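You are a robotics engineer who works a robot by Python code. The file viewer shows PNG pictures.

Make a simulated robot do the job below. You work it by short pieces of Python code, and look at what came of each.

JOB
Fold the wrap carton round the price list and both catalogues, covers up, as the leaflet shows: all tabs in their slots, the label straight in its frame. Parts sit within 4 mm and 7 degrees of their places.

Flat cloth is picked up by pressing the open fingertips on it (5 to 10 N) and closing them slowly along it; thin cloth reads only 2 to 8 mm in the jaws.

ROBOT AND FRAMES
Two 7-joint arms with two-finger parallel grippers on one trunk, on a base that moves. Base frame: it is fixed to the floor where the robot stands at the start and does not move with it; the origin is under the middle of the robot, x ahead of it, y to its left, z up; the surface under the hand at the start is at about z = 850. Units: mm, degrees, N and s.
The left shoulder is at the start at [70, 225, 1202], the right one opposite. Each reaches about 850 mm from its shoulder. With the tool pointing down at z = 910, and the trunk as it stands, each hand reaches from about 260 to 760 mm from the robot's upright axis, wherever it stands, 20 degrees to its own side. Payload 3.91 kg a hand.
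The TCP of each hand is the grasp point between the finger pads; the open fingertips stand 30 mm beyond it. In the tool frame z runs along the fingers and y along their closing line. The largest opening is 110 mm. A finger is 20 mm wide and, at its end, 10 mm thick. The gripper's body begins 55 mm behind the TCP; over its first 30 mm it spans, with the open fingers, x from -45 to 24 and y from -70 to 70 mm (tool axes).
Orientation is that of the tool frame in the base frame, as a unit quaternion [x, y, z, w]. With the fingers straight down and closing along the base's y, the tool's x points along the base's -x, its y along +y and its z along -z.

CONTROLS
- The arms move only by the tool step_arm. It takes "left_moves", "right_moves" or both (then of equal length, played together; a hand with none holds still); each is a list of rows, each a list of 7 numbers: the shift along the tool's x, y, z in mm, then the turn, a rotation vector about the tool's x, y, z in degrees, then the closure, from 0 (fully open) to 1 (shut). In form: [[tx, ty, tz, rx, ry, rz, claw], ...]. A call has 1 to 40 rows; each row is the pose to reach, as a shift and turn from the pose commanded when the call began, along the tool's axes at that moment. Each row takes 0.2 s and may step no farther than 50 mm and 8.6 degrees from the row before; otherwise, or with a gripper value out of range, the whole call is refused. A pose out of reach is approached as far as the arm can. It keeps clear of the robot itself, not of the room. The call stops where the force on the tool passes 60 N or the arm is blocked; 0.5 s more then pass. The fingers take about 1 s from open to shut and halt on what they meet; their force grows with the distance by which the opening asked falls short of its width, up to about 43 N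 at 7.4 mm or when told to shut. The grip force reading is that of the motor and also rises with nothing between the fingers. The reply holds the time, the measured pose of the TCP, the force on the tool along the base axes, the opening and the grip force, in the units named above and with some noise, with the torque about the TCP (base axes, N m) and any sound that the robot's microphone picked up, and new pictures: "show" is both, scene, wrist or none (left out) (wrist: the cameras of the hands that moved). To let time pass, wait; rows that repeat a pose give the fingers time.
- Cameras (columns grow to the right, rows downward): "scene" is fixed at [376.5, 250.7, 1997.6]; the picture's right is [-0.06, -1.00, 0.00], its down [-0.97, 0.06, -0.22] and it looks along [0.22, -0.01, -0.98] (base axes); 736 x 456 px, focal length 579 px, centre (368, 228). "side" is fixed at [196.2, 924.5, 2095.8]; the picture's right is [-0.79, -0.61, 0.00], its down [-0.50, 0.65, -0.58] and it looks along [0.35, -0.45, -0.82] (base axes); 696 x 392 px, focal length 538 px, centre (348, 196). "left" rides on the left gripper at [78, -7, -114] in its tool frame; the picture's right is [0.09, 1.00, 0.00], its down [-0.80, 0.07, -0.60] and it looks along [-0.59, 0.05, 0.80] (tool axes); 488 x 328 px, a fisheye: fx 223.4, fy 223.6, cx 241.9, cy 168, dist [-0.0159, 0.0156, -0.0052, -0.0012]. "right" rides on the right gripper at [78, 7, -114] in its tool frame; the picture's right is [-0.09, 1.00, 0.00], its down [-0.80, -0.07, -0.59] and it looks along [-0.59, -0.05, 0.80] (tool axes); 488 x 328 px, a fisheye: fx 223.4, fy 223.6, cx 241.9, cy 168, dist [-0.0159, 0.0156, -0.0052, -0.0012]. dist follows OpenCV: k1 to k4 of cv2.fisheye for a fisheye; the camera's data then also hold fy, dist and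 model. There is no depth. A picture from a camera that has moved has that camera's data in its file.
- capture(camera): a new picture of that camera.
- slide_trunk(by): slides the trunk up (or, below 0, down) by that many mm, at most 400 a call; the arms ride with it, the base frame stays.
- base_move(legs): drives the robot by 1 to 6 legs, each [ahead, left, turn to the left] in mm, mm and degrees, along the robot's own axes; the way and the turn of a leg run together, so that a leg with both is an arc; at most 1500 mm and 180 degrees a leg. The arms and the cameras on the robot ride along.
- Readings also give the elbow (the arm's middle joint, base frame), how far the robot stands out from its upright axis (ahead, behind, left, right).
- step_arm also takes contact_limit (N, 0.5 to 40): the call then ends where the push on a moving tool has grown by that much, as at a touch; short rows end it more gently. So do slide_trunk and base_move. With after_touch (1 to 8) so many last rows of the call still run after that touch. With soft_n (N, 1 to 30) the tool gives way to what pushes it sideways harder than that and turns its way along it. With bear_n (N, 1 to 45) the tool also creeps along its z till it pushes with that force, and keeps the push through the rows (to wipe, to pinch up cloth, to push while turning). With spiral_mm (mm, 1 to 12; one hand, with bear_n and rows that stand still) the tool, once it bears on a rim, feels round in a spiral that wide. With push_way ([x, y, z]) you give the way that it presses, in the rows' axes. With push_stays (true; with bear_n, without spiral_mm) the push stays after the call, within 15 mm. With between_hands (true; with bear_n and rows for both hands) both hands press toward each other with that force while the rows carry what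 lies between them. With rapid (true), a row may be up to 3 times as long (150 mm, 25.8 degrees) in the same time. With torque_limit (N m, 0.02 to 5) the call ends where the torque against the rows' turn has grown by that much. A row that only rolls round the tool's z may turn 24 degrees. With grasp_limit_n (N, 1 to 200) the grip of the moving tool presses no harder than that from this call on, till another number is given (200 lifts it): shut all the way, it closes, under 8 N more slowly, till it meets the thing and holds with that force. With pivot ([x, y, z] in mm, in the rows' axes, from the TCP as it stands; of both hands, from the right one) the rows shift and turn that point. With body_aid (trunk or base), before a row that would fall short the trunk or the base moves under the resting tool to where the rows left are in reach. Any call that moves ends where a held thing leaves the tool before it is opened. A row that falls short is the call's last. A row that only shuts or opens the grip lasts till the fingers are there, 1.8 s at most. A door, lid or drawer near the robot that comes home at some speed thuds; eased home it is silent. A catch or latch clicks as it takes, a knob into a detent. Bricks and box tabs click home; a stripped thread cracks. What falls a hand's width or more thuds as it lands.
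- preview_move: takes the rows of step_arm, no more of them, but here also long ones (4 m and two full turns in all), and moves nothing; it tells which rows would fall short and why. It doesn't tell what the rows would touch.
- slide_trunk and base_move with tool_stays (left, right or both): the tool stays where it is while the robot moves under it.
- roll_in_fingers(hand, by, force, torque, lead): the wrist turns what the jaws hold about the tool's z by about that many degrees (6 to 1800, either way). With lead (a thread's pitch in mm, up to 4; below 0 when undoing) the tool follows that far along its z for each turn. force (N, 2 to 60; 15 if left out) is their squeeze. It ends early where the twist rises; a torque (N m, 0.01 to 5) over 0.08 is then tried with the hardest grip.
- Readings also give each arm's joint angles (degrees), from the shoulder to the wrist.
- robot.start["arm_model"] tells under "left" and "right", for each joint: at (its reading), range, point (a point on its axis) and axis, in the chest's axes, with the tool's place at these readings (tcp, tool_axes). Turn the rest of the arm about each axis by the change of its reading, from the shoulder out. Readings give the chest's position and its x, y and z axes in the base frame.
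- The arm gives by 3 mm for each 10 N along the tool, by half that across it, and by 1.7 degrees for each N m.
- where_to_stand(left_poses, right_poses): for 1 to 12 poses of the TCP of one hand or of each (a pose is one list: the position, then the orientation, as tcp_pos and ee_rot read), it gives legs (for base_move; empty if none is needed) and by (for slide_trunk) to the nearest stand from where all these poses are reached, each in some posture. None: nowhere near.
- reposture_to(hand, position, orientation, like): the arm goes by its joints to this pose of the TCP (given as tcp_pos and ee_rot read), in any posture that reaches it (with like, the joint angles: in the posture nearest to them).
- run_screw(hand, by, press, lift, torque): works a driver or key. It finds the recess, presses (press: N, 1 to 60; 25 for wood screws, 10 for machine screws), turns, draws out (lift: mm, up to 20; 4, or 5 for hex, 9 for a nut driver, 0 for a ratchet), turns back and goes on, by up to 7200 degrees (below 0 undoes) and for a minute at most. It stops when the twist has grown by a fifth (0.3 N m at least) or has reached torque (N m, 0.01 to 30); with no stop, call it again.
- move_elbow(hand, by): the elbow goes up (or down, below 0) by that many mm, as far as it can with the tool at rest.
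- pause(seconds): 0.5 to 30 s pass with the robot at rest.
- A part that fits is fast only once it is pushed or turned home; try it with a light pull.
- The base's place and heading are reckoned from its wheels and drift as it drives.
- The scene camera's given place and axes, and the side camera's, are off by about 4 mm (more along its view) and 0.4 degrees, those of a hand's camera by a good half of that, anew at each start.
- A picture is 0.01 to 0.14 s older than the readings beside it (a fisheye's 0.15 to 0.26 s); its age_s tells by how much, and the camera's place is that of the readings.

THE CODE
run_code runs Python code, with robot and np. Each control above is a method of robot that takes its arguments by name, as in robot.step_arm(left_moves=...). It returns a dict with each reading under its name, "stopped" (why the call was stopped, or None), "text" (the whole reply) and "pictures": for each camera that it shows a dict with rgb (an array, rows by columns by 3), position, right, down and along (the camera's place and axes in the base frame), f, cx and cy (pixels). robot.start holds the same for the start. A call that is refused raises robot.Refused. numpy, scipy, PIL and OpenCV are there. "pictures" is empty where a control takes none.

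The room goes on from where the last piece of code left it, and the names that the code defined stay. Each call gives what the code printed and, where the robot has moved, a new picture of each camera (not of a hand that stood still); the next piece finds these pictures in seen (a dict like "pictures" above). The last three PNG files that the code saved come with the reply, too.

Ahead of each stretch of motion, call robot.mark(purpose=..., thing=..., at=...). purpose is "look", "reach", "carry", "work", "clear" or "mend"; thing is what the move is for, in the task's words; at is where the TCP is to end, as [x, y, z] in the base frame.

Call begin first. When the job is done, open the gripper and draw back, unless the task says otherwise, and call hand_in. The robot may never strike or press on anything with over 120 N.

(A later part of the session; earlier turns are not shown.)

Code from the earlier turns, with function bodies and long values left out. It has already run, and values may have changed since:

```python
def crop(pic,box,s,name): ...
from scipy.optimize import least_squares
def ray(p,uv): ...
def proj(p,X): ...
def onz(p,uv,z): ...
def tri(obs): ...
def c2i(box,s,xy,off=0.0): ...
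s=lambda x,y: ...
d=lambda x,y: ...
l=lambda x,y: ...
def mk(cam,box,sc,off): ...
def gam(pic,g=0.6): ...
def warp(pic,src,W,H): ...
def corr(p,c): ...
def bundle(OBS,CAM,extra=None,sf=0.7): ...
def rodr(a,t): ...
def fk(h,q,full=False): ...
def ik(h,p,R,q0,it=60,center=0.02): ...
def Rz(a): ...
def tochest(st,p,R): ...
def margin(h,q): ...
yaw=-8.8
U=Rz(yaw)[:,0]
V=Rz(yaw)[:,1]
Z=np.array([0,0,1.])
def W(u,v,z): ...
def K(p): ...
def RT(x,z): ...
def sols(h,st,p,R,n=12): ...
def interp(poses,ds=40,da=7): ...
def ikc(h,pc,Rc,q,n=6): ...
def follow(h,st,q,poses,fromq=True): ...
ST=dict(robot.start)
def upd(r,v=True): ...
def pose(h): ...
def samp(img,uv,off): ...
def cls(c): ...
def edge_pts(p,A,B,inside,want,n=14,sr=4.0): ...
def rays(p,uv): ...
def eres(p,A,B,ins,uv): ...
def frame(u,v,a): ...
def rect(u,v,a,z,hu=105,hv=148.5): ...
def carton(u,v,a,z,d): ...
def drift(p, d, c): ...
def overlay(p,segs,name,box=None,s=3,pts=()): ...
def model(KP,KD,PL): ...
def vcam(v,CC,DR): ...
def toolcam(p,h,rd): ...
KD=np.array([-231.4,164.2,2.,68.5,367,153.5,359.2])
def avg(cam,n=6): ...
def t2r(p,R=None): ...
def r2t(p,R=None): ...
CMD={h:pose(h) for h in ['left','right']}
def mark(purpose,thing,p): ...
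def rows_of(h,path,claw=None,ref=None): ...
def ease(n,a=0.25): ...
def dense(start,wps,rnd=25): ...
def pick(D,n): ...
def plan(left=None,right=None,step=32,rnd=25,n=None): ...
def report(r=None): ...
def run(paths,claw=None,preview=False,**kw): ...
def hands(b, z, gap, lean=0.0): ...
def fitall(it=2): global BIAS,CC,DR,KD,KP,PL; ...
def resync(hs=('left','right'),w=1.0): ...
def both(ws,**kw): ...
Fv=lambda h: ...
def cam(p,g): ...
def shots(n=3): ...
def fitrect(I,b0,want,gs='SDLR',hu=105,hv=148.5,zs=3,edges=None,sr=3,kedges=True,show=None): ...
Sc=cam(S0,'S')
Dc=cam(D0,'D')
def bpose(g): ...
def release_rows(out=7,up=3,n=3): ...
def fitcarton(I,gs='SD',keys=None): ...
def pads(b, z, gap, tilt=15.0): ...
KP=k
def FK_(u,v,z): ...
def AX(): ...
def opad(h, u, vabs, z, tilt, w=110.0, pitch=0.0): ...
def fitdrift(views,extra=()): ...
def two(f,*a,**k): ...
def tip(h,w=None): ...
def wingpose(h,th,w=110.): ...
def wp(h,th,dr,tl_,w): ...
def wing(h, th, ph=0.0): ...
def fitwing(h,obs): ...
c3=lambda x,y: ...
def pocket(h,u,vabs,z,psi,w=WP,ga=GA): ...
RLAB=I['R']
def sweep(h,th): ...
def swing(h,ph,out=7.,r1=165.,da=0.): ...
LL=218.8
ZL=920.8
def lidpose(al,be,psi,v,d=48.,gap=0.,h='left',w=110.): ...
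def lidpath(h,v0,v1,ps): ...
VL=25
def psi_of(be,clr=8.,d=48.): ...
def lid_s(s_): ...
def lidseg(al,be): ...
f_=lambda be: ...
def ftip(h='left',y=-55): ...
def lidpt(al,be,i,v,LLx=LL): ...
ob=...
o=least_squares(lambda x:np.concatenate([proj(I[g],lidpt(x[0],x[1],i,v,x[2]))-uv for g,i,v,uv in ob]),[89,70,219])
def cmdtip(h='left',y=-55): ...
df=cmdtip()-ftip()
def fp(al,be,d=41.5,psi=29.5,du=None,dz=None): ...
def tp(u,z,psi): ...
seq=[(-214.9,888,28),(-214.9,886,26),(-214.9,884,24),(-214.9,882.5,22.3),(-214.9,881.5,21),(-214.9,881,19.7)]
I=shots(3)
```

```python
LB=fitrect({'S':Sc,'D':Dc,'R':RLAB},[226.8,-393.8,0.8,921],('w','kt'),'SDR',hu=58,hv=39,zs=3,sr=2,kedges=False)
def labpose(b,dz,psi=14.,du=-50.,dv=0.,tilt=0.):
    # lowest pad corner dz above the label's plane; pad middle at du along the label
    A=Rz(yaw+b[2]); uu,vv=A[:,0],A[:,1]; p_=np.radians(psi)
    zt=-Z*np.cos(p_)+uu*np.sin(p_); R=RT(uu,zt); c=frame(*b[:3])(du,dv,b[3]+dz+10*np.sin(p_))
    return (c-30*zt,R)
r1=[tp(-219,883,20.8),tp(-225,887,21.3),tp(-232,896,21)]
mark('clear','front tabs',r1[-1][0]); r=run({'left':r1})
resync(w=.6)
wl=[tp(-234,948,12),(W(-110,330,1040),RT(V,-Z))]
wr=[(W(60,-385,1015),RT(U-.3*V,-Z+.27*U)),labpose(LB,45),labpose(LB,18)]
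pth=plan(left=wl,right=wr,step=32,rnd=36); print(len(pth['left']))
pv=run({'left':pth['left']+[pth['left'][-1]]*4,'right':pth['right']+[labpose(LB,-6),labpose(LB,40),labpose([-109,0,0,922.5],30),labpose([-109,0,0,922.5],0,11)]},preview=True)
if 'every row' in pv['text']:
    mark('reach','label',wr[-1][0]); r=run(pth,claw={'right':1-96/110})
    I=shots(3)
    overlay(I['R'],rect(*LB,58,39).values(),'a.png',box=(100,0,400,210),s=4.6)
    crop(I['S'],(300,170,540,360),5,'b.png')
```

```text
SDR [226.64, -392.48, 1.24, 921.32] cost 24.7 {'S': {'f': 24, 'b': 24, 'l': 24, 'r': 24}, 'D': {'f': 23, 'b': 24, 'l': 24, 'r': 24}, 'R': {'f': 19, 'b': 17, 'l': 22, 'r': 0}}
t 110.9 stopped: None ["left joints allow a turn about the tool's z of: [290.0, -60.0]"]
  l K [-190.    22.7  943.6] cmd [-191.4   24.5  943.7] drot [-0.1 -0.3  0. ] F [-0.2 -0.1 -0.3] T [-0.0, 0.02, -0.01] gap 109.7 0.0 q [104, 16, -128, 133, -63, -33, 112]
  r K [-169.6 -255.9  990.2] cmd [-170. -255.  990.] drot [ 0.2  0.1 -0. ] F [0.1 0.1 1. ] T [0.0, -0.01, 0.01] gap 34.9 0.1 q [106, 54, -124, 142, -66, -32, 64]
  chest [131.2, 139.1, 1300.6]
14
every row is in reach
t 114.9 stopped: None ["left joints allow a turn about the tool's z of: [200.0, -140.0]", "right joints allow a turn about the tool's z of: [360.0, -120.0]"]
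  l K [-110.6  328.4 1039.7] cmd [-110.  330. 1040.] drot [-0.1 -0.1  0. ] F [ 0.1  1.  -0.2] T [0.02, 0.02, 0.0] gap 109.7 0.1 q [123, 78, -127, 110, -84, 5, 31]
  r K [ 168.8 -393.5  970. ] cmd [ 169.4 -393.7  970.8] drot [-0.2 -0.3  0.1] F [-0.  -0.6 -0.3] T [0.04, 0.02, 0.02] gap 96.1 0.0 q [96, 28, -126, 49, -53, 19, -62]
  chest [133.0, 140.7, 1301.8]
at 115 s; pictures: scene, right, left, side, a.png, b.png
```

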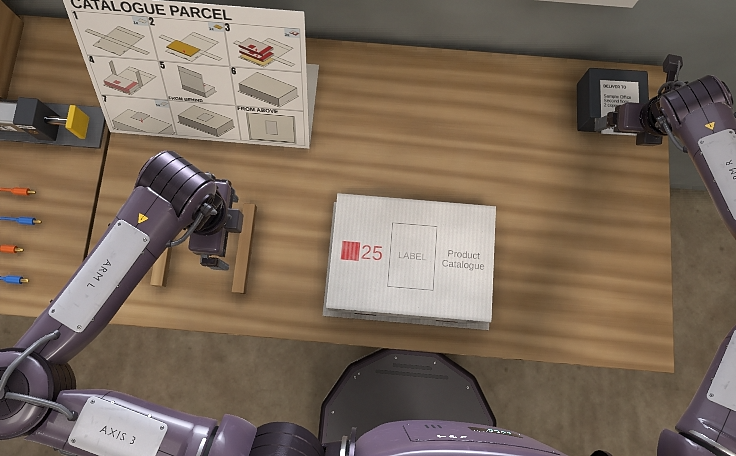

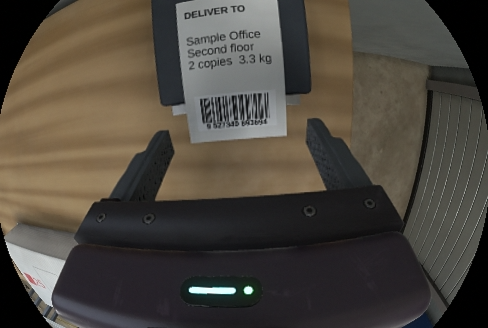

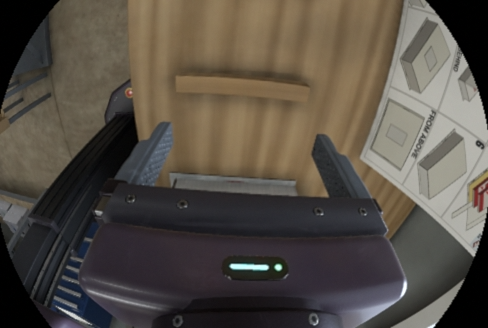

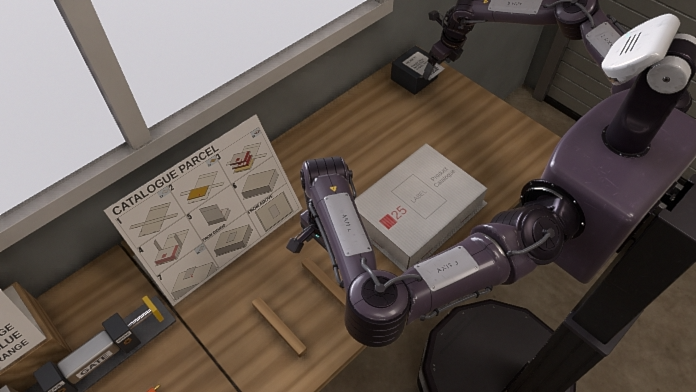

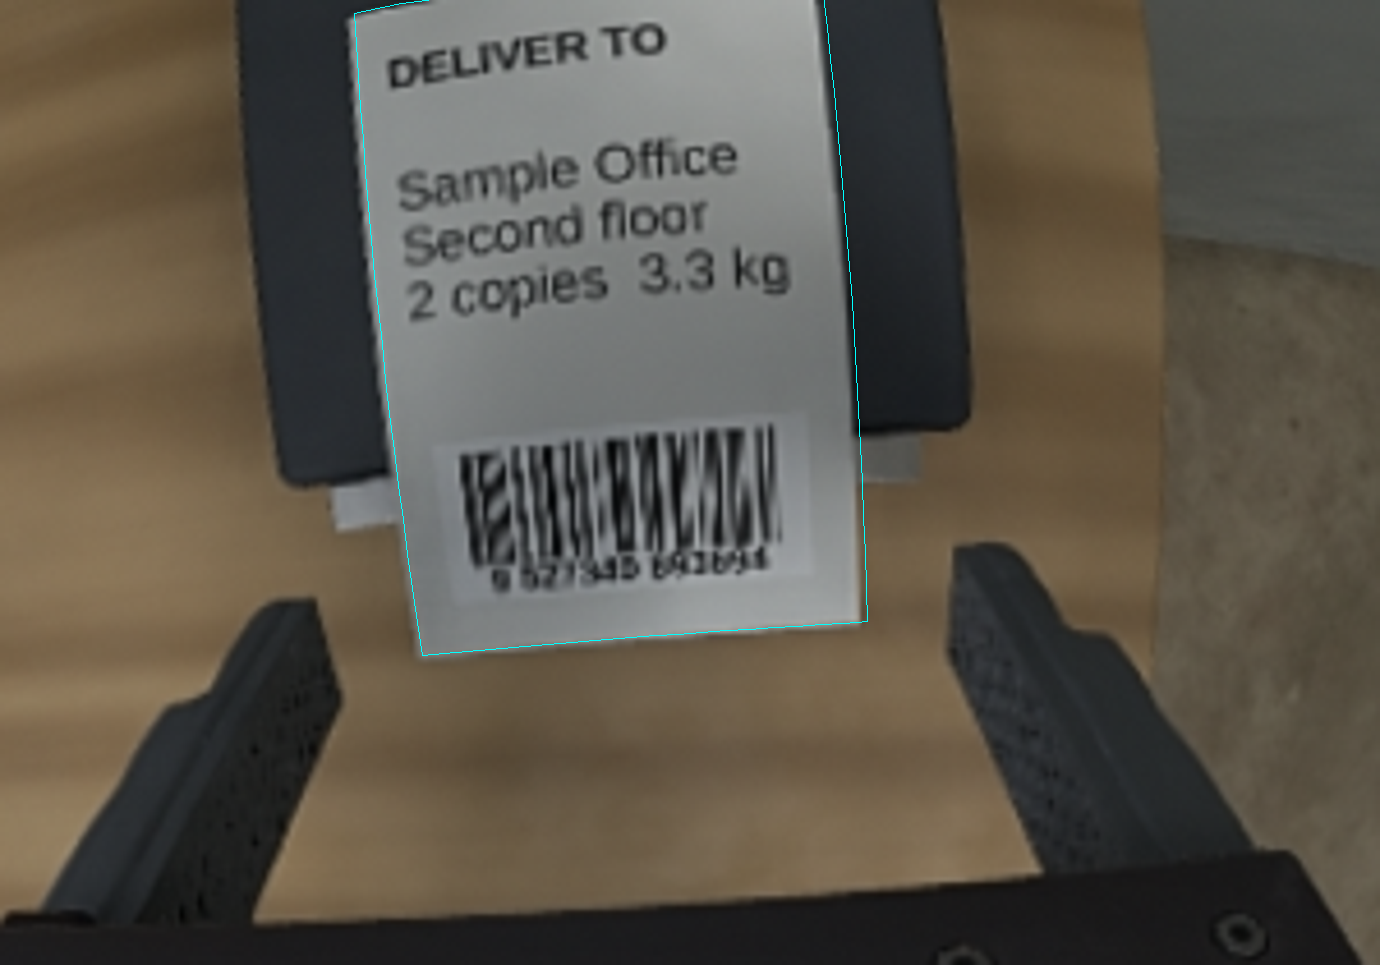

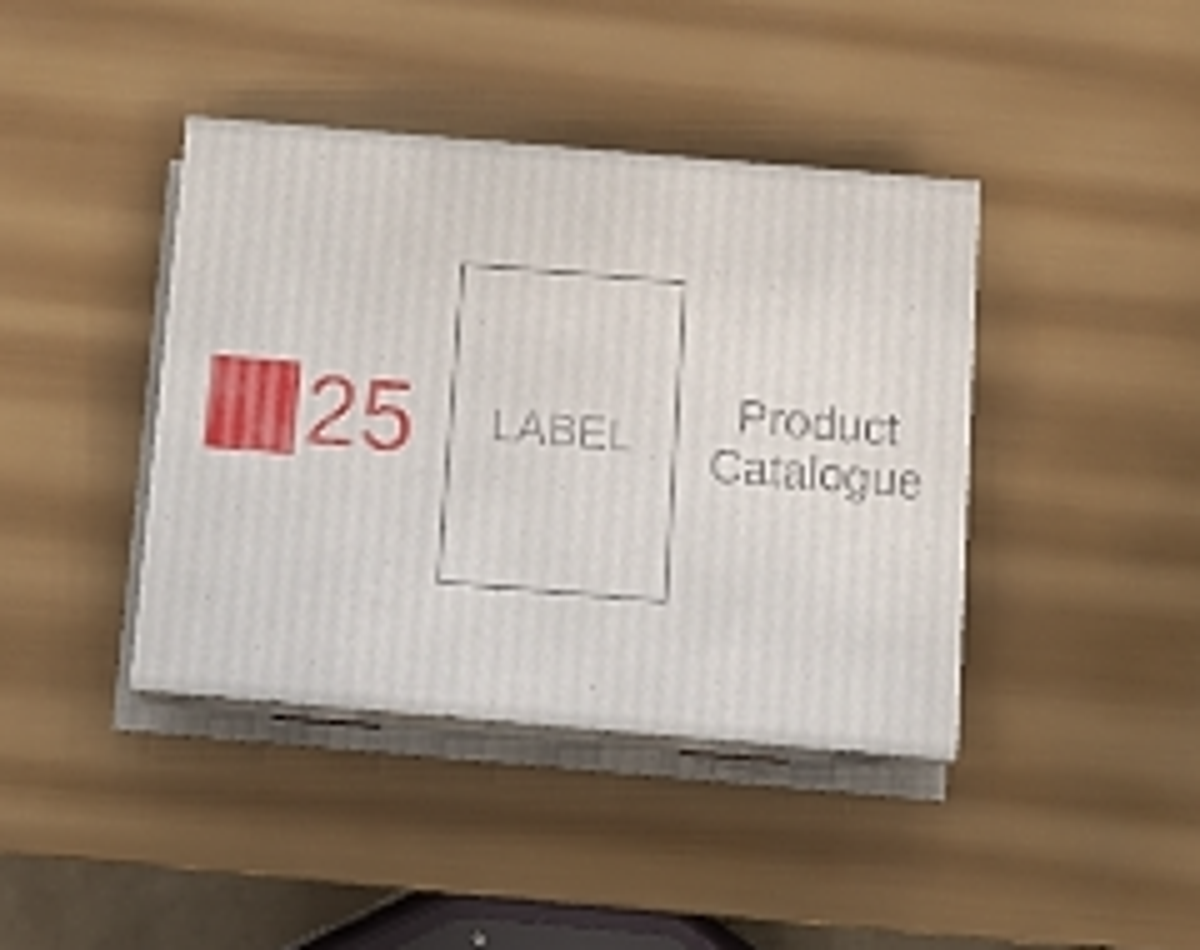

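```python
IC=I; ZT=922.3
fr=np.array([K(onz(I['S'],c2i((300,170),5,p),ZT)) for p in [(463,263),(685,283),(667,602),(438,580)]]); print(fr,fr.mean(0))
lid=np.array([K(onz(I['S'],c2i((300,170),5,p),ZT)) for p in [(187,117),(980,181),(958,760),(129,690)]]); print(lid,lid.mean(0))
cc=lambda x,y:c2i((100,0),4.6,(x,y),.5)
for z in (919,921,923):
    print(z,[K(onz(I['R'],cc(*p),z)).round(1).tolist() for p in [(348,17),(418,659),(861,623),(335,531),(920,481)]])
print(K(tri([(I['R'],cc(418,659)),(RLAB,c3(361,222))])[0]),K(tri([(I['R'],cc(348,17)),(RLAB,c3(111,221))])[0]),K(tri([(I['R'],cc(335,531)),(RLAB,c3(298,254))])[0]))
for hu,hv in ((58,39),(57.5,38.5)):
    fitrect({'S':Sc,'D':Dc,'R':I['R']},LB,('w','kt'),'SDR',hu=hu,hv=hv,zs=3,sr=2,kedges=False)
    fitrect({'R':I['R']},LB,None,'R',hu=hu,hv=hv,zs=3,sr=2,kedges=False)
crop(gam(RLAB,.7),(20,20,140,100),11,'a.png')
```

```text
[[ -48.2   42.2  922.3]
 [ -48.6  -42.7  922.3]
 [-170.5  -43.4  922.3]
 [-169.7   42.1  922.3]] [-109.3   -0.5  922.3]
[[   0.1  152.6  922.3]
 [   1.3 -153.1  922.3]
 [-219.2 -153.6  922.3]
 [-220.2  152.5  922.3]] [-109.5   -0.4  922.3]
919 [[284.3, -350.3, 919.0], [166.7, -353.2, 919.0], [168.8, -432.0, 919.0], [191.3, -340.8, 919.0], [193.7, -442.7, 919.0]]
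921 [[283.5, -350.9, 921.0], [167.2, -353.8, 921.0], [169.3, -431.7, 921.0], [191.5, -341.5, 921.0], [193.9, -442.3, 921.0]]
923 [[282.6, -351.5, 923.0], [167.7, -354.3, 923.0], [169.8, -431.3, 923.0], [191.8, -342.2, 923.0], [194.1, -441.8, 923.0]]
[ 168.2 -354.7  924.6] [ 282.1 -351.7  924.4] [ 191.9 -342.5  923.9]
SDR [226.49, -392.36, 1.26, 921.49] cost 20.9 {'S': {'f': 24, 'b': 24, 'l': 24, 'r': 24}, 'D': {'f': 23, 'b': 24, 'l': 24, 'r': 24}, 'R': {'f': 24, 'b': 0, 'l': 22, 'r': 22}}
R [225.85, -391.33, 1.38, 920.81] cost 0.6 {'R': {'f': 24, 'b': 0, 'l': 23, 'r': 22}}
SDR [225.96, -391.83, 1.23, 922.39] cost 14.4 {'S': {'f': 24, 'b': 24, 'l': 24, 'r': 24}, 'D': {'f': 23, 'b': 24, 'l': 24, 'r': 24}, 'R': {'f': 24, 'b': 0, 'l': 22, 'r': 22}}
R [225.91, -391.46, 1.38, 922.75] cost 0.7 {'R': {'f': 24, 'b': 0, 'l': 23, 'r': 22}}
at 115 s; pictures: a.png
```

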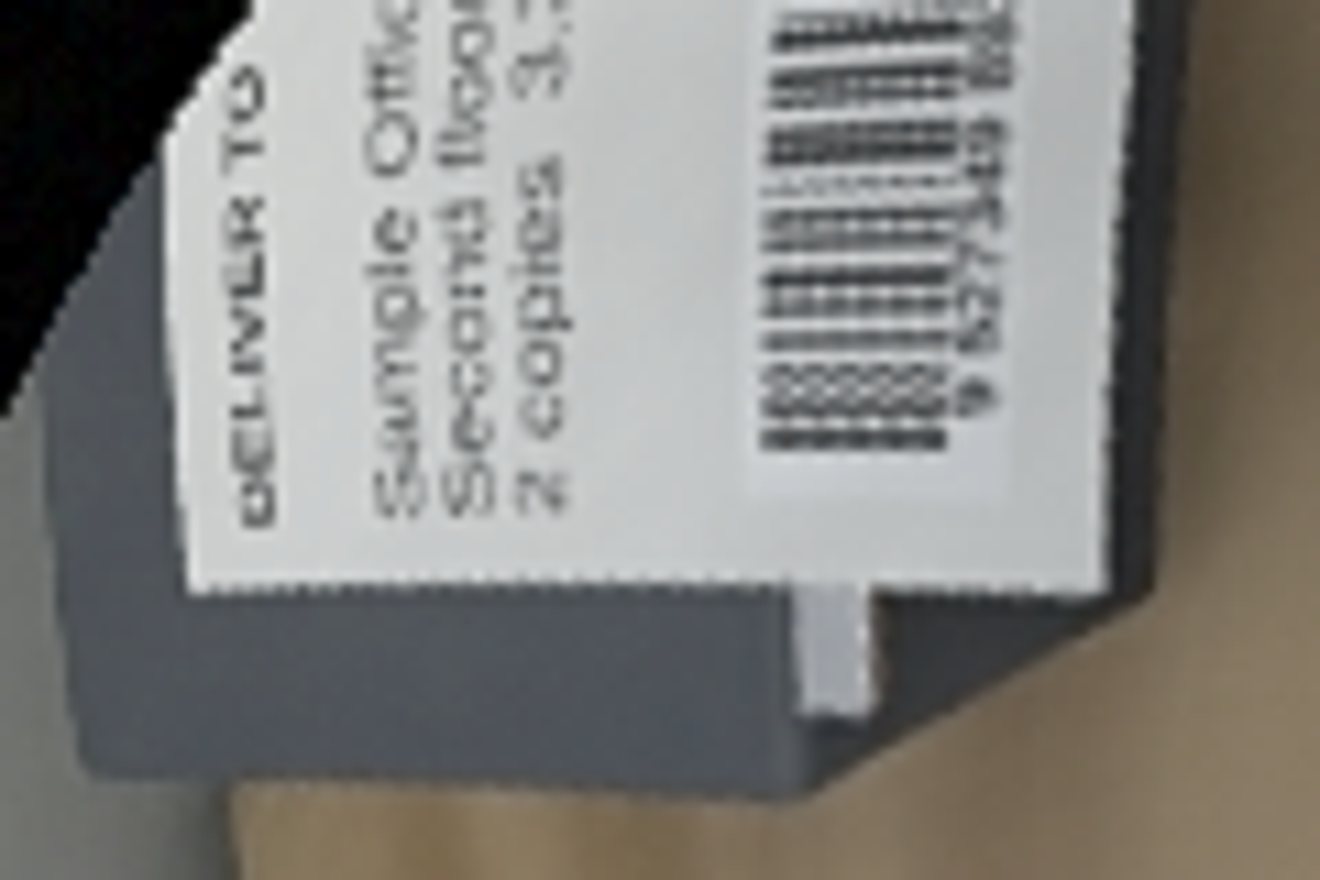

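```python
FRM=np.array([-109.35,-0.45,0.1,ZT])
LB=np.array([225.9,-391.5,1.35,922.3])
resync(['right'],w=.6)
G=labpose(LB,-6,13,du=-48.5)
mark('reach','label',G[0])
r=run(plan(right=[G],n=4,rnd=0))
I=shots(2); overlay(I['R'],rect(*LB,57.5,38.5).values(),'a.png',box=(100,0,400,210),s=4.6)
b=fitrect({'R':I['R']},LB,None,'R',hu=57.5,hv=38.5,zs=3,sr=2,kedges=False)
p,R=r2t(*pose('right')); print([K(p+R@np.array([x,y,30.])) for x in(-10,10) for y in (-48,48)])
```

```text
t 116.1 stopped: None ["right joints allow a turn about the tool's z of: [360.0, -120.0]"]
  l K [-110.5  328.5 1039.8] cmd [-110.  330. 1040.] drot [-0.1 -0.1  0. ] F [ 0.2  0.4 -0.3] T [-0.01, 0.01, 0.0] gap 109.7 0.1 q [125, 77, -128, 110, -83, 5, 31]
  r K [ 171.5 -392.6  949.3] cmd [ 170.7 -392.8  947.8] drot [-0.1  0.1 -0.1] F [-0.5 -0.1  1.1] T [-0.0, 0.02, -0.02] gap 96.1 0.2 q [91, 26, -124, 42, -54, 20, -65]
  chest [133.1, 140.8, 1302.2]
R [226.41, -390.95, 1.38, 922.27] cost 0.7 {'R': {'f': 24, 'b': 0, 'l': 22, 'r': 21}}
[array([ 167.4, -344.7,  917.8]), array([ 169.6, -440.7,  917.9]), array([ 186.9, -344.3,  922.2]), array([ 189.1, -440.2,  922.3])]
at 116 s; pictures: scene, right, side, a.png
```

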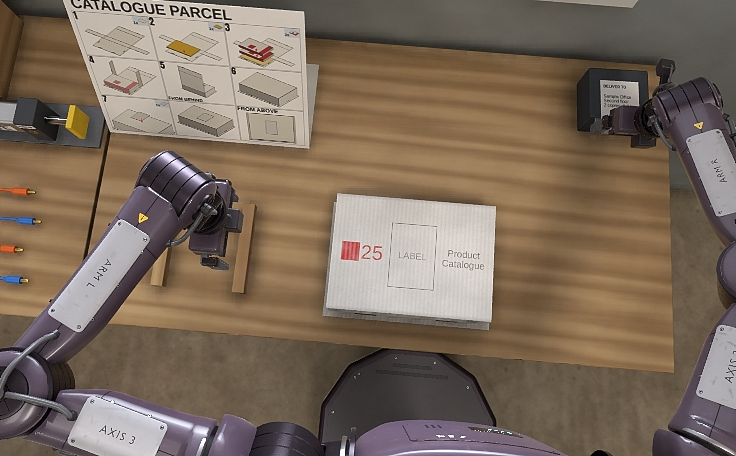

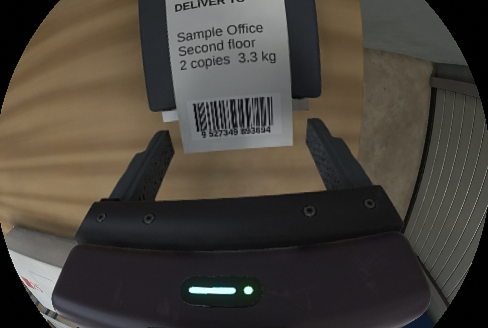

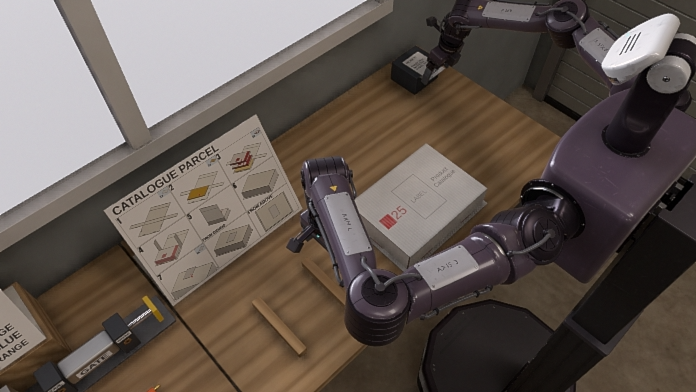

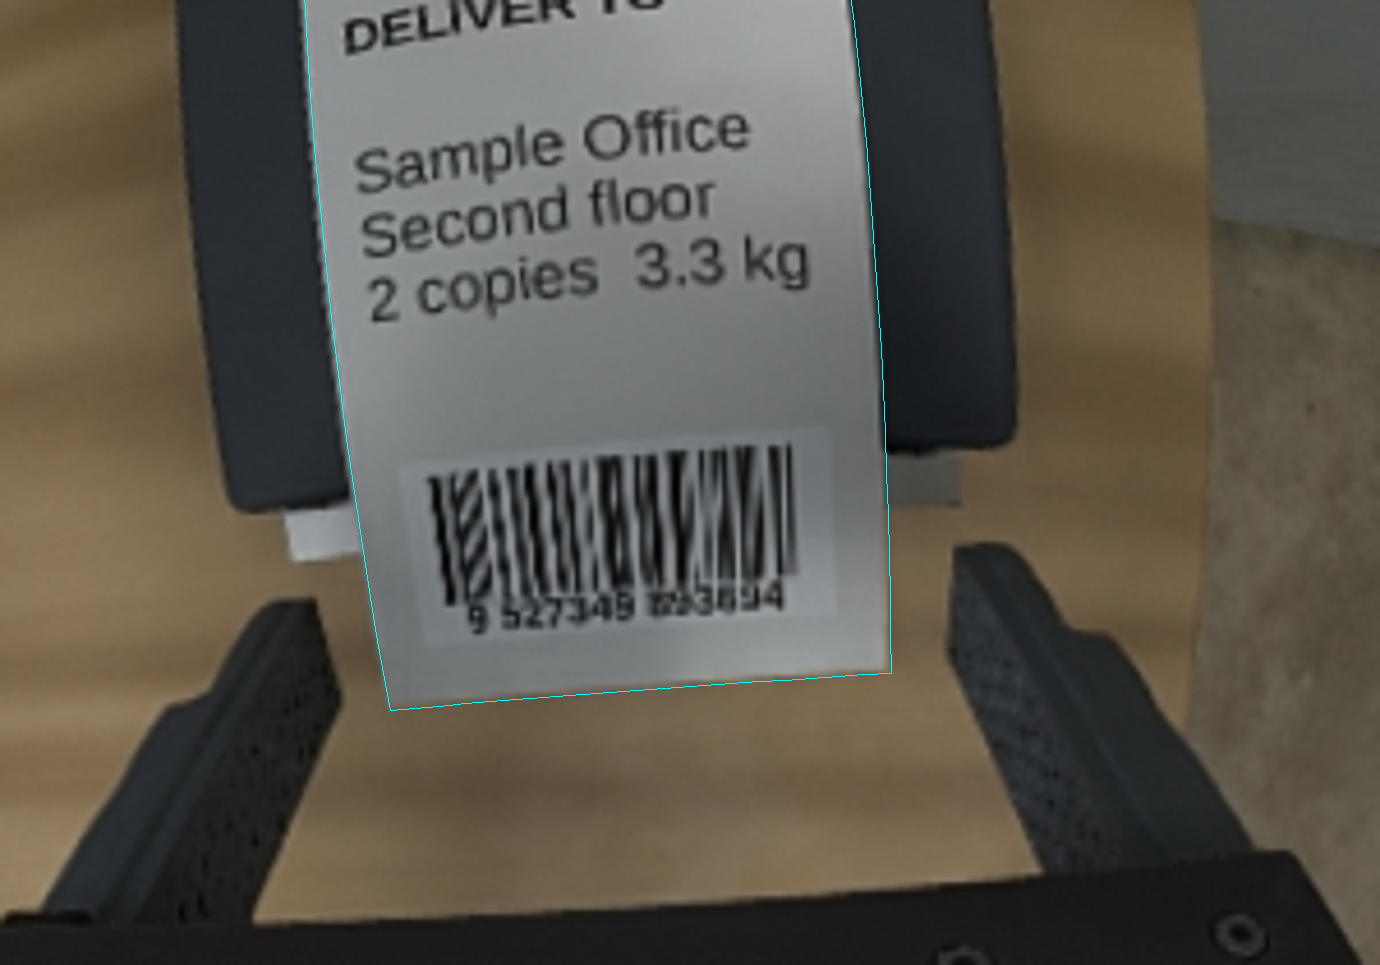

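```python
G=labpose(LB,-8.2,13,du=-48.5,dv=0.3)
mark('reach','label',G[0])
r=run({'right':[G,G]},claw={'right':[1-90/110,1.0]},grasp_limit_n=3)
I=shots(2); overlay(I['R'],rect(*LB,57.5,38.5).values(),'a.png',box=(100,0,400,210),s=4.6)
crop(I['D'],(375,15,475,105),10,'b.png')
```

```text
t 121.8 stopped: None ["right joints allow a turn about the tool's z of: [360.0, -120.0]"]
  l K [-110.7  328.5 1039.6] cmd [-110.  330. 1040.] drot [-0.1 -0.1  0. ] F [-0.5  0.1 -0.4] T [-0.02, 0.01, 0.04] gap 109.7 0.0 q [125, 78, -128, 110, -83, 5, 31]
  r K [ 171.3 -393.6  946.9] cmd [ 170.7 -392.5  945.6] drot [-0.3  0.2  0.2] F [-0.4  0.7  1. ] T [-0.01, -0.02, -0.01] gap 14.3 0.2 q [91, 25, -124, 41, -54, 20, -66]
  chest [132.9, 140.9, 1302.1]
at 122 s; pictures: scene, right, side, a.png, b.png
```

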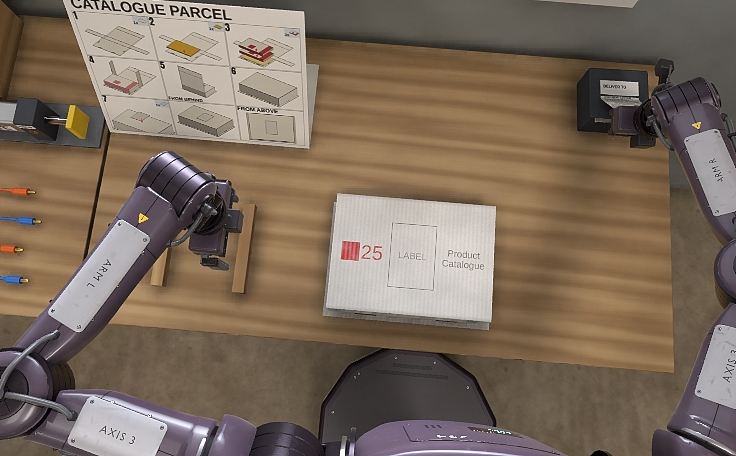

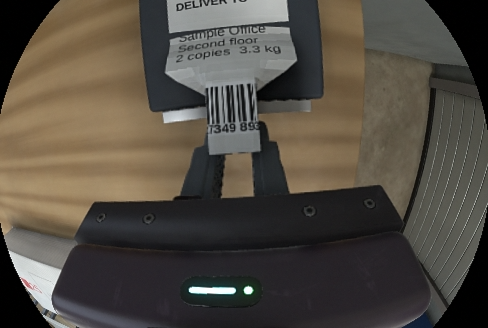

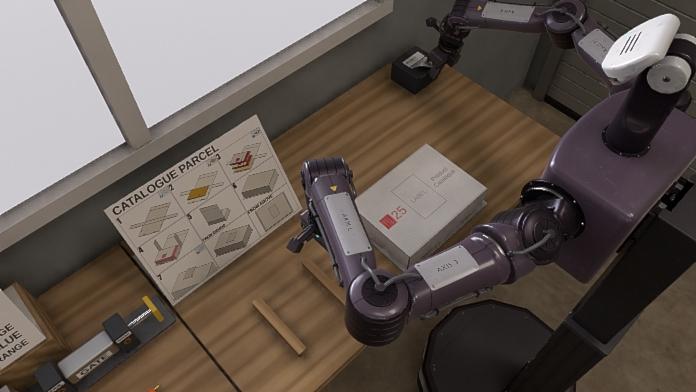

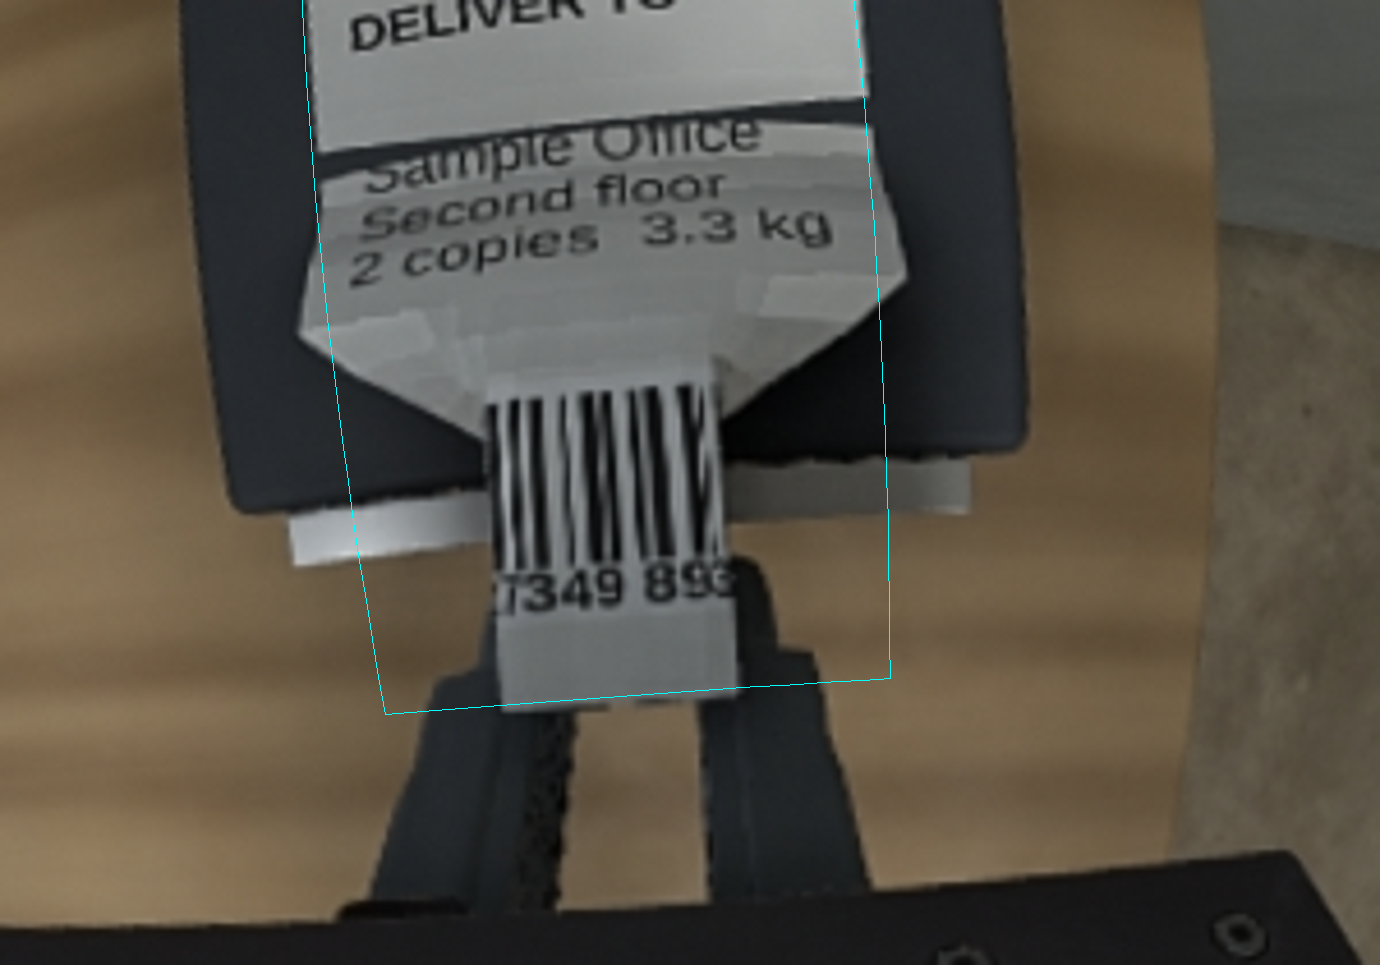

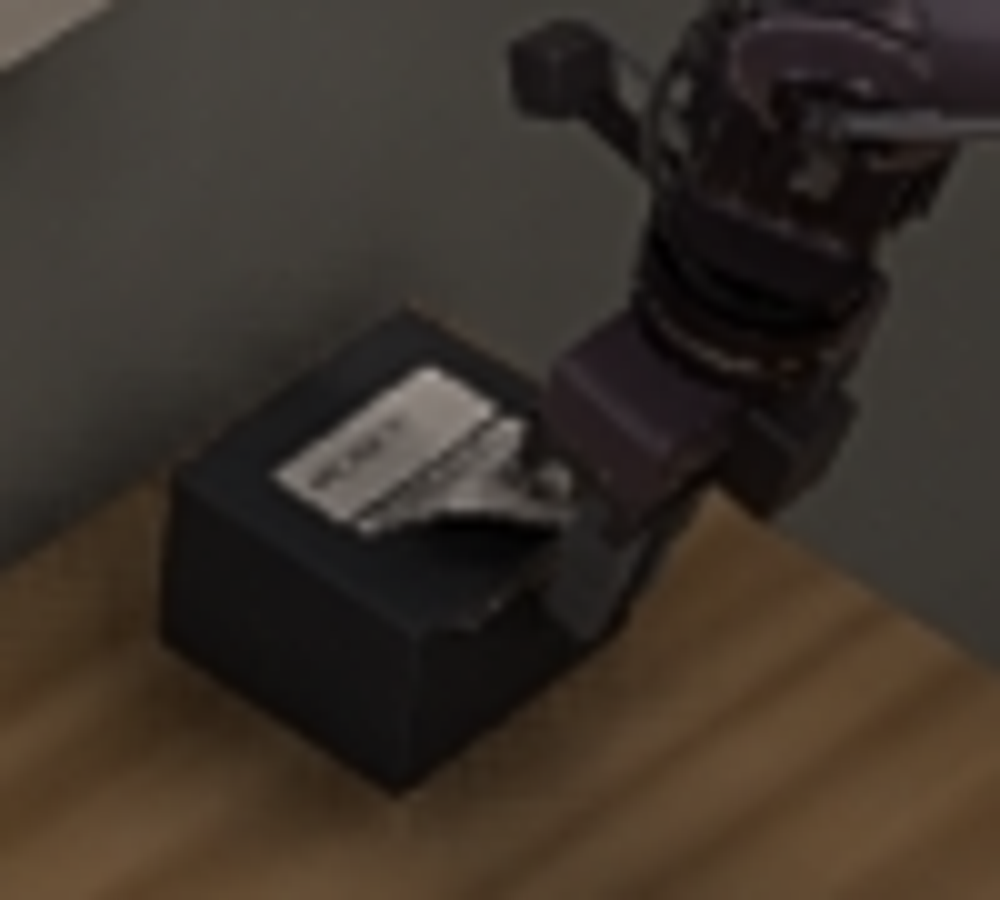

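```python
mark('mend','label',G[0])
r=run({'right':[G]},claw={'right':[1-96/110]},grasp_limit_n=200)
I=shots(2); overlay(I['R'],rect(*LB,57.5,38.5).values(),'a.png',box=(100,0,400,210),s=4.6)
crop(I['D'],(375,15,475,105),10,'b.png')
```

```text
t 123.1 stopped: None ['left_mean force: [0.1, -0.14, -0.21]', 'right_mean force: [0.24, 0.22, -0.22]', "right joints allow a turn about the tool's z of: [360.0, -120.0]"]
  l K [-110.7  328.5 1039.6] cmd [-110.  330. 1040.] drot [-0.1 -0.1  0. ] F [ 0.   0.5 -0.1] T [0.01, -0.02, 0.01] gap 109.7 0.1 q [125, 78, -128, 110, -83, 5, 31]
  r K [ 172.4 -392.2  946.2] cmd [ 170.7 -392.5  945.6] drot [-0.1  0.1 -0.1] F [-0.5 -0.1 -0.7] T [0.01, 0.02, -0.01] gap 96.3 0.0 q [90, 25, -124, 41, -54, 20, -65]
  chest [133.0, 140.9, 1302.1]
at 123 s; pictures: scene, right, side, a.png, b.png
```

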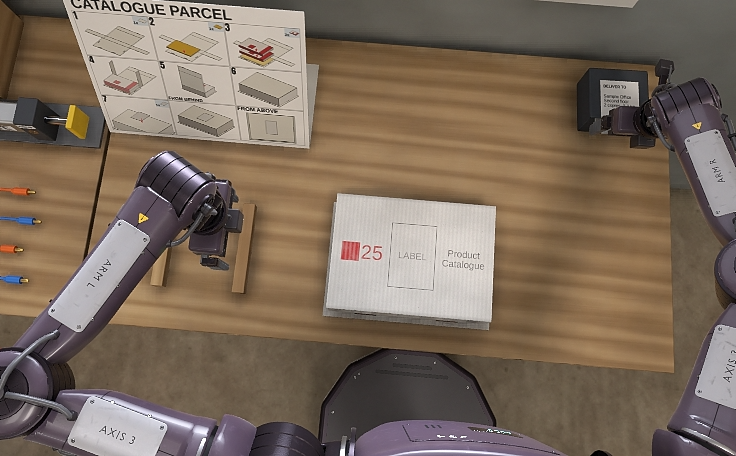

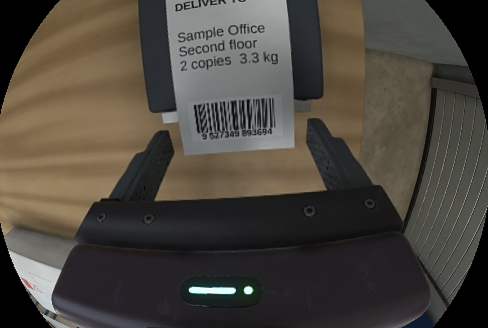

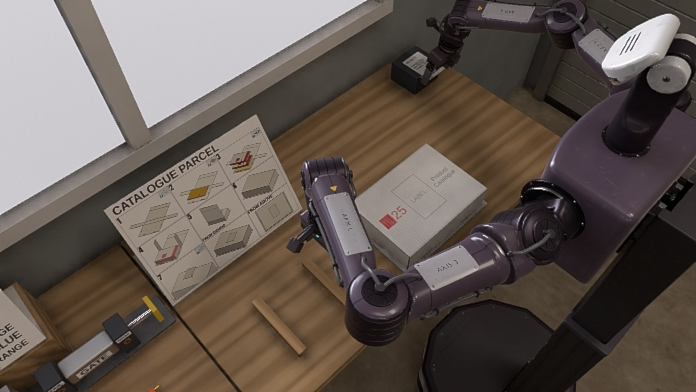

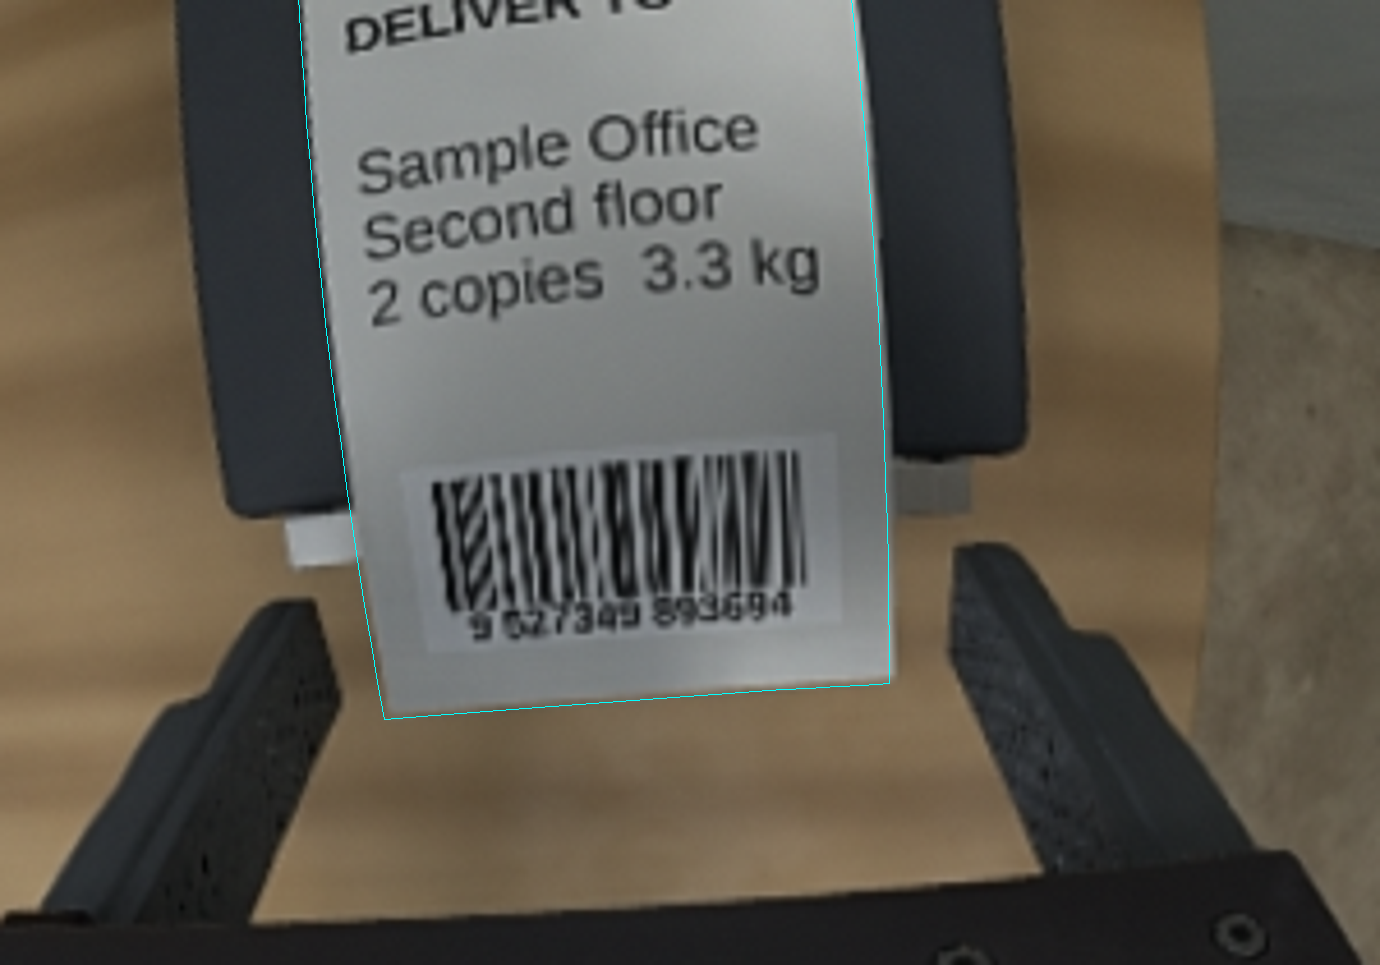

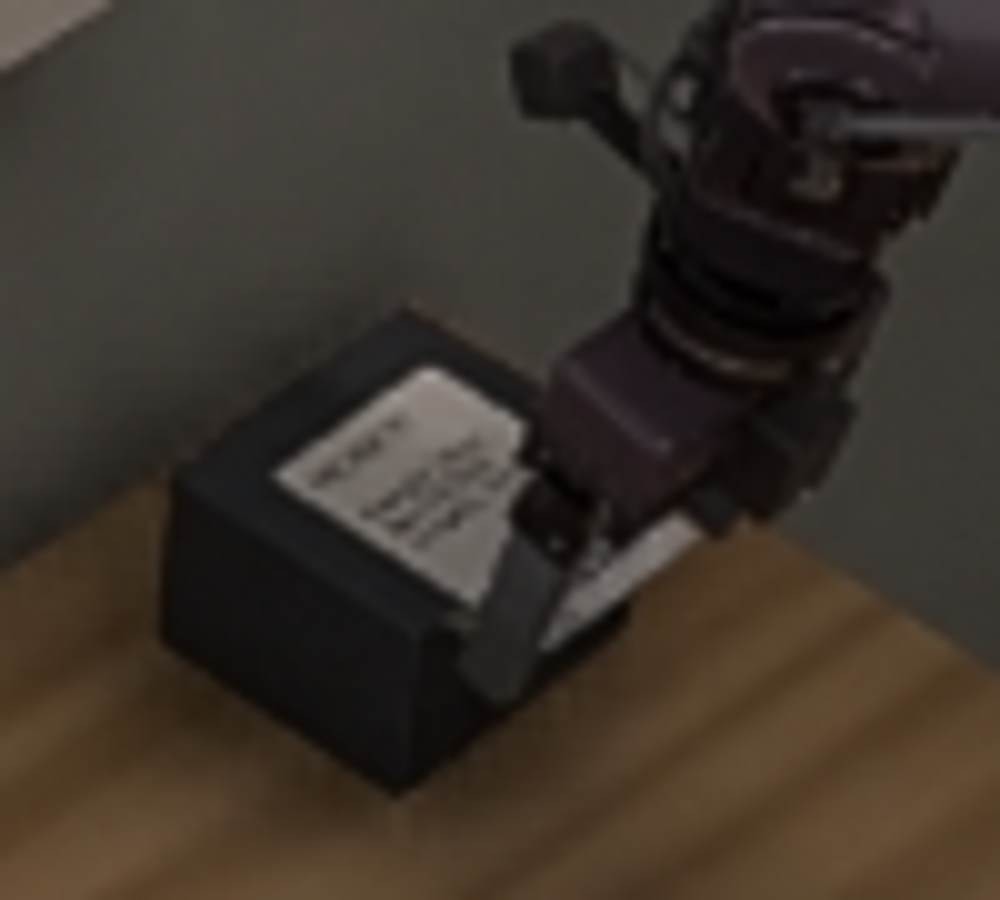

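```python
def fpin(u,v,z,psi,a=0.,sx=-1):
    # fingertips' middle at (u,v,z), closing in the upright plane
    A=Rz(yaw+a); uu,vv=A[:,0],A[:,1]; p_=np.radians(psi); zt=-Z*np.cos(p_)+uu*np.sin(p_)
    return (W(u,v,z)-30*zt,RT(sx*vv,zt))
print(K(r2t([*ST['robot x, y, heading'][:2],0])))
qq={h:np.array(ST[h+'_joint angles']) for h in CMD}
for zt in (1302,1230):
    for ub in (-600,-640):
        b=W(ub,-66,0); st=(b[0]+6,b[1],-9.1,zt); print(zt,ub)
        for x in follow('right',st,qq['right'],[fpin(130,-392,930,65),fpin(186,-392,922,65),fpin(150,-392,990,65),fpin(-150,0,990,65),fpin(-150,0,935,65)]): print('  R',x)
        print('  L',follow('left',st,qq['left'],[(W(-65,0,953),RT(U,-Z)),(W(-160,0,953),RT(U,-Z))]))
```

```text
[-520.8  -63.3    0. ]
1302 -600
  R (0, 69, [42, 49, -65, 75, 4, -22, -18])
  R (0, 55, [48, 38, -65, 57, 1, -15, -20])
  R (0, 66, [46, 51, -60, 78, -5, -25, -16])
  R (0, 9, [-4, -7, -67, 104, 75, -26, -113])
  R (0, 17, [-8, -6, -63, 98, 67, -21, -104])
  L [(0, 16, [95, 14, -115, 75, -68, 10, -27]), (0, 15, [95, 22, -113, 100, -69, 1, -13])]
1302 -640
  R (0, 62, [45, 42, -63, 64, 1, -18, -20])
  R (0, 38, [53, 28, -63, 40, -2, -9, -23])
  R (0, 65, [50, 43, -59, 67, -7, -22, -20])
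  R (0, 19, [74, 4, -126, 103, 56, -96, -20])
  R (0, 19, [69, 4, -128, 97, 45, -91, -7])
  L [(0, 15, [93, 8, -116, 62, -69, 15, -34]), (0, 15, [94, 20, -112, 90, -69, 4, -20])]
1230 -600
  R (0, 59, [49, 56, -66, 85, -5, -27, -11])
  R (0, 66, [53, 45, -65, 68, -7, -22, -15])
  R (0, 59, [53, 55, -61, 85, -15, -29, -9])
  R (0, 10, [74, 12, -110, 118, 19, -105, 1])
  R (0, 14, [72, 10, -115, 113, 11, -101, 13])
  L [(0, 15, [106, 15, -117, 81, -69, 19, -24]), (0, 15, [108, 23, -115, 105, -69, 12, -9])]
1230 -640
  R (0, 70, [51, 49, -64, 74, -7, -24, -14])
  R (0, 52, [57, 37, -64, 54, -8, -17, -18])
  R (0, 68, [57, 48, -59, 74, -16, -26, -14])
  R (0, 16, [72, 14, -106, 114, 20, -99, -4])
  R (0, 20, [71, 12, -112, 109, 15, -95, 7])
  L [(0, 14, [104, 9, -119, 68, -70, 23, -31]), (0, 14, [107, 20, -115, 95, -70, 14, -15])]
at 123 s; pictures: none, as the robot has not moved
```

```python
b=W(-520.8,-63.3,0); st=(b[0]+6,b[1],-9.1,1302)
res=follow('right',st,qq['right'],[fpin(130,-392,930,65),fpin(186,-392,922,65),fpin(150,-392,990,65)]); print(res)
for ub,vb in ((-620,30),(-620,70),(-650,50)):
    b=W(ub,vb,0); st=(b[0]+6,b[1],-9.1,1302); print(ub,vb)
    print('  R',follow('right',st,np.array(res[-1][2],float),[fpin(-150,0,990,65),fpin(-150,0,935,65),fpin(-200,0,935,65)]))
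    print('  L',follow('left',st,qq['left'],[(W(-65,0,953),RT(U,-Z)),(W(-160,0,953),RT(U,-Z))]))
resync(['right'],w=.6)
Rc=r2t(*CMD['right'])[1]
wr=[(W(140,-393,950),Rc),fpin(145,-393.3,926,65,LB[2]),fpin(184,-392.5,924,65,LB[2])]
pv=run(plan(right=wr,step=32,rnd=20),preview=True)
```

```text
[(0, 51, [37, 62, -71, 93, 12, -27, -15]), (0, 64, [41, 53, -68, 80, 7, -23, -16]), (0, 47, [40, 64, -64, 97, 1, -30, -12])]
-620 30
  R [(0, 6, [6, 14, -69, 117, 78, -40, -104]), (0, 19, [-2, 14, -62, 110, 65, -32, -95]), (0, 18, [-13, 13, -62, 115, 66, -24, -100])]
  L [(0, 15, [92, -6, -117, 54, -69, 18, -27]), (0, 15, [94, 4, -111, 83, -69, 6, -11])]
-620 70
  R [(0, 6, [10, 25, -72, 121, 78, -44, -97]), (0, 18, [1, 24, -65, 114, 66, -36, -87]), (0, 17, [-11, 23, -63, 120, 67, -27, -95])]
  L [(0, 8, [91, -15, -120, 43, -69, 22, -27]), (0, 14, [93, -3, -111, 75, -70, 8, -10])]
-650 50
  R [(0, 4, [21, 24, -78, 115, 80, -52, -91]), (0, 17, [12, 23, -71, 108, 67, -42, -82]), (0, 14, [-1, 21, -67, 114, 70, -33, -92])]
  L [(0, 5, [89, -18, -125, 32, -69, 29, -34]), (0, 13, [92, -1, -110, 71, -71, 8, -17])]
every row is in reach
at 123 s; pictures: scene, side
```

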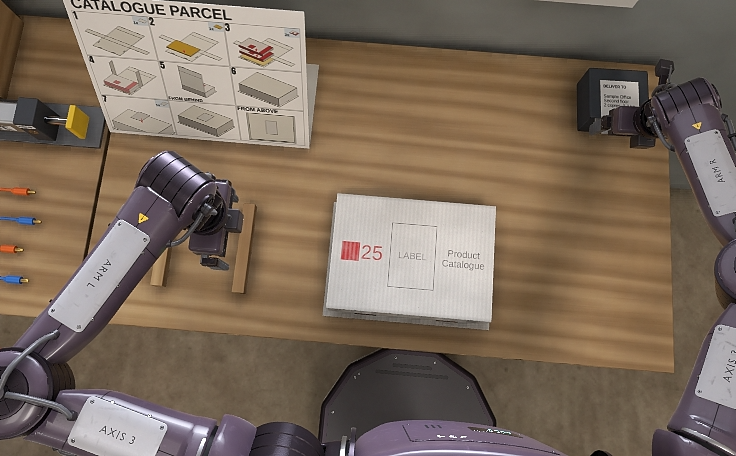

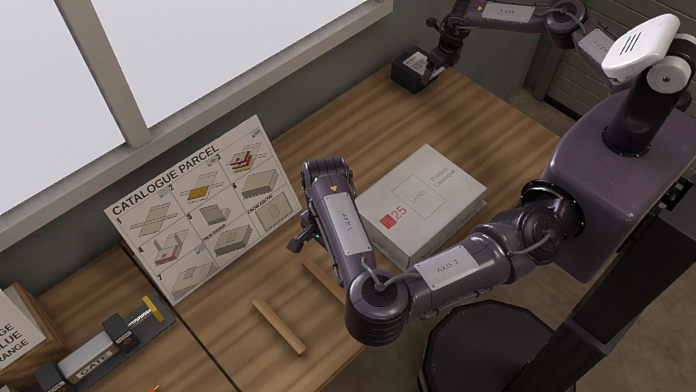

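```python
wr=[(W(112,-393,950),Rc),fpin(142,-393.4,926,65,LB[2]),fpin(160,-393.0,925.5,65,LB[2])]
D=dense(r2t(*CMD['right']),wr,20)
pth=plan(right=wr,n=20,rnd=20)
us=[K(p[0])[0] for p in pth['right']]; print(np.round(us))
cl=[1-96/110 if i<3 else 1-30/110 for i in range(len(us))]
mark('mend','label',wr[-1][0]); r=run(pth,claw={'right':cl})
I=shots(2); overlay(I['R'],rect(*LB,57.5,38.5).values(),'a.png',box=(60,0,420,220),s=4)
crop(I['D'],(375,15,505,125),8,'b.png')
```

```text
[164. 148. 126. 112. 112. 112. 113. 113. 113. 113. 114. 114. 114. 114. 114. 115. 115. 118. 126. 133.]
t 127.5 stopped: None ["right joints allow a turn about the tool's z of: [270.0, -190.0]"]
  l K [-110.6  328.1 1039.6] cmd [-110.  330. 1040.] drot [ 0.  -0.2  0. ] F [ 0.6 -0.2  0. ] T [-0.01, 0.04, 0.0] gap 109.7 0.0 q [125, 77, -128, 110, -83, 5, 31]
  r K [ 130.4 -393.6  939.4] cmd [ 132.8 -393.6  938.2] drot [-0.1  0.3  0.1] F [ 0.2 -0.1 -0.6] T [0.03, -0.02, -0.02] gap 30.0 0.1 q [62, 60, -102, 88, 15, -26, -2]
  chest [133.1, 140.8, 1300.6]
at 127 s; pictures: scene, right, side, a.png, b.png
```

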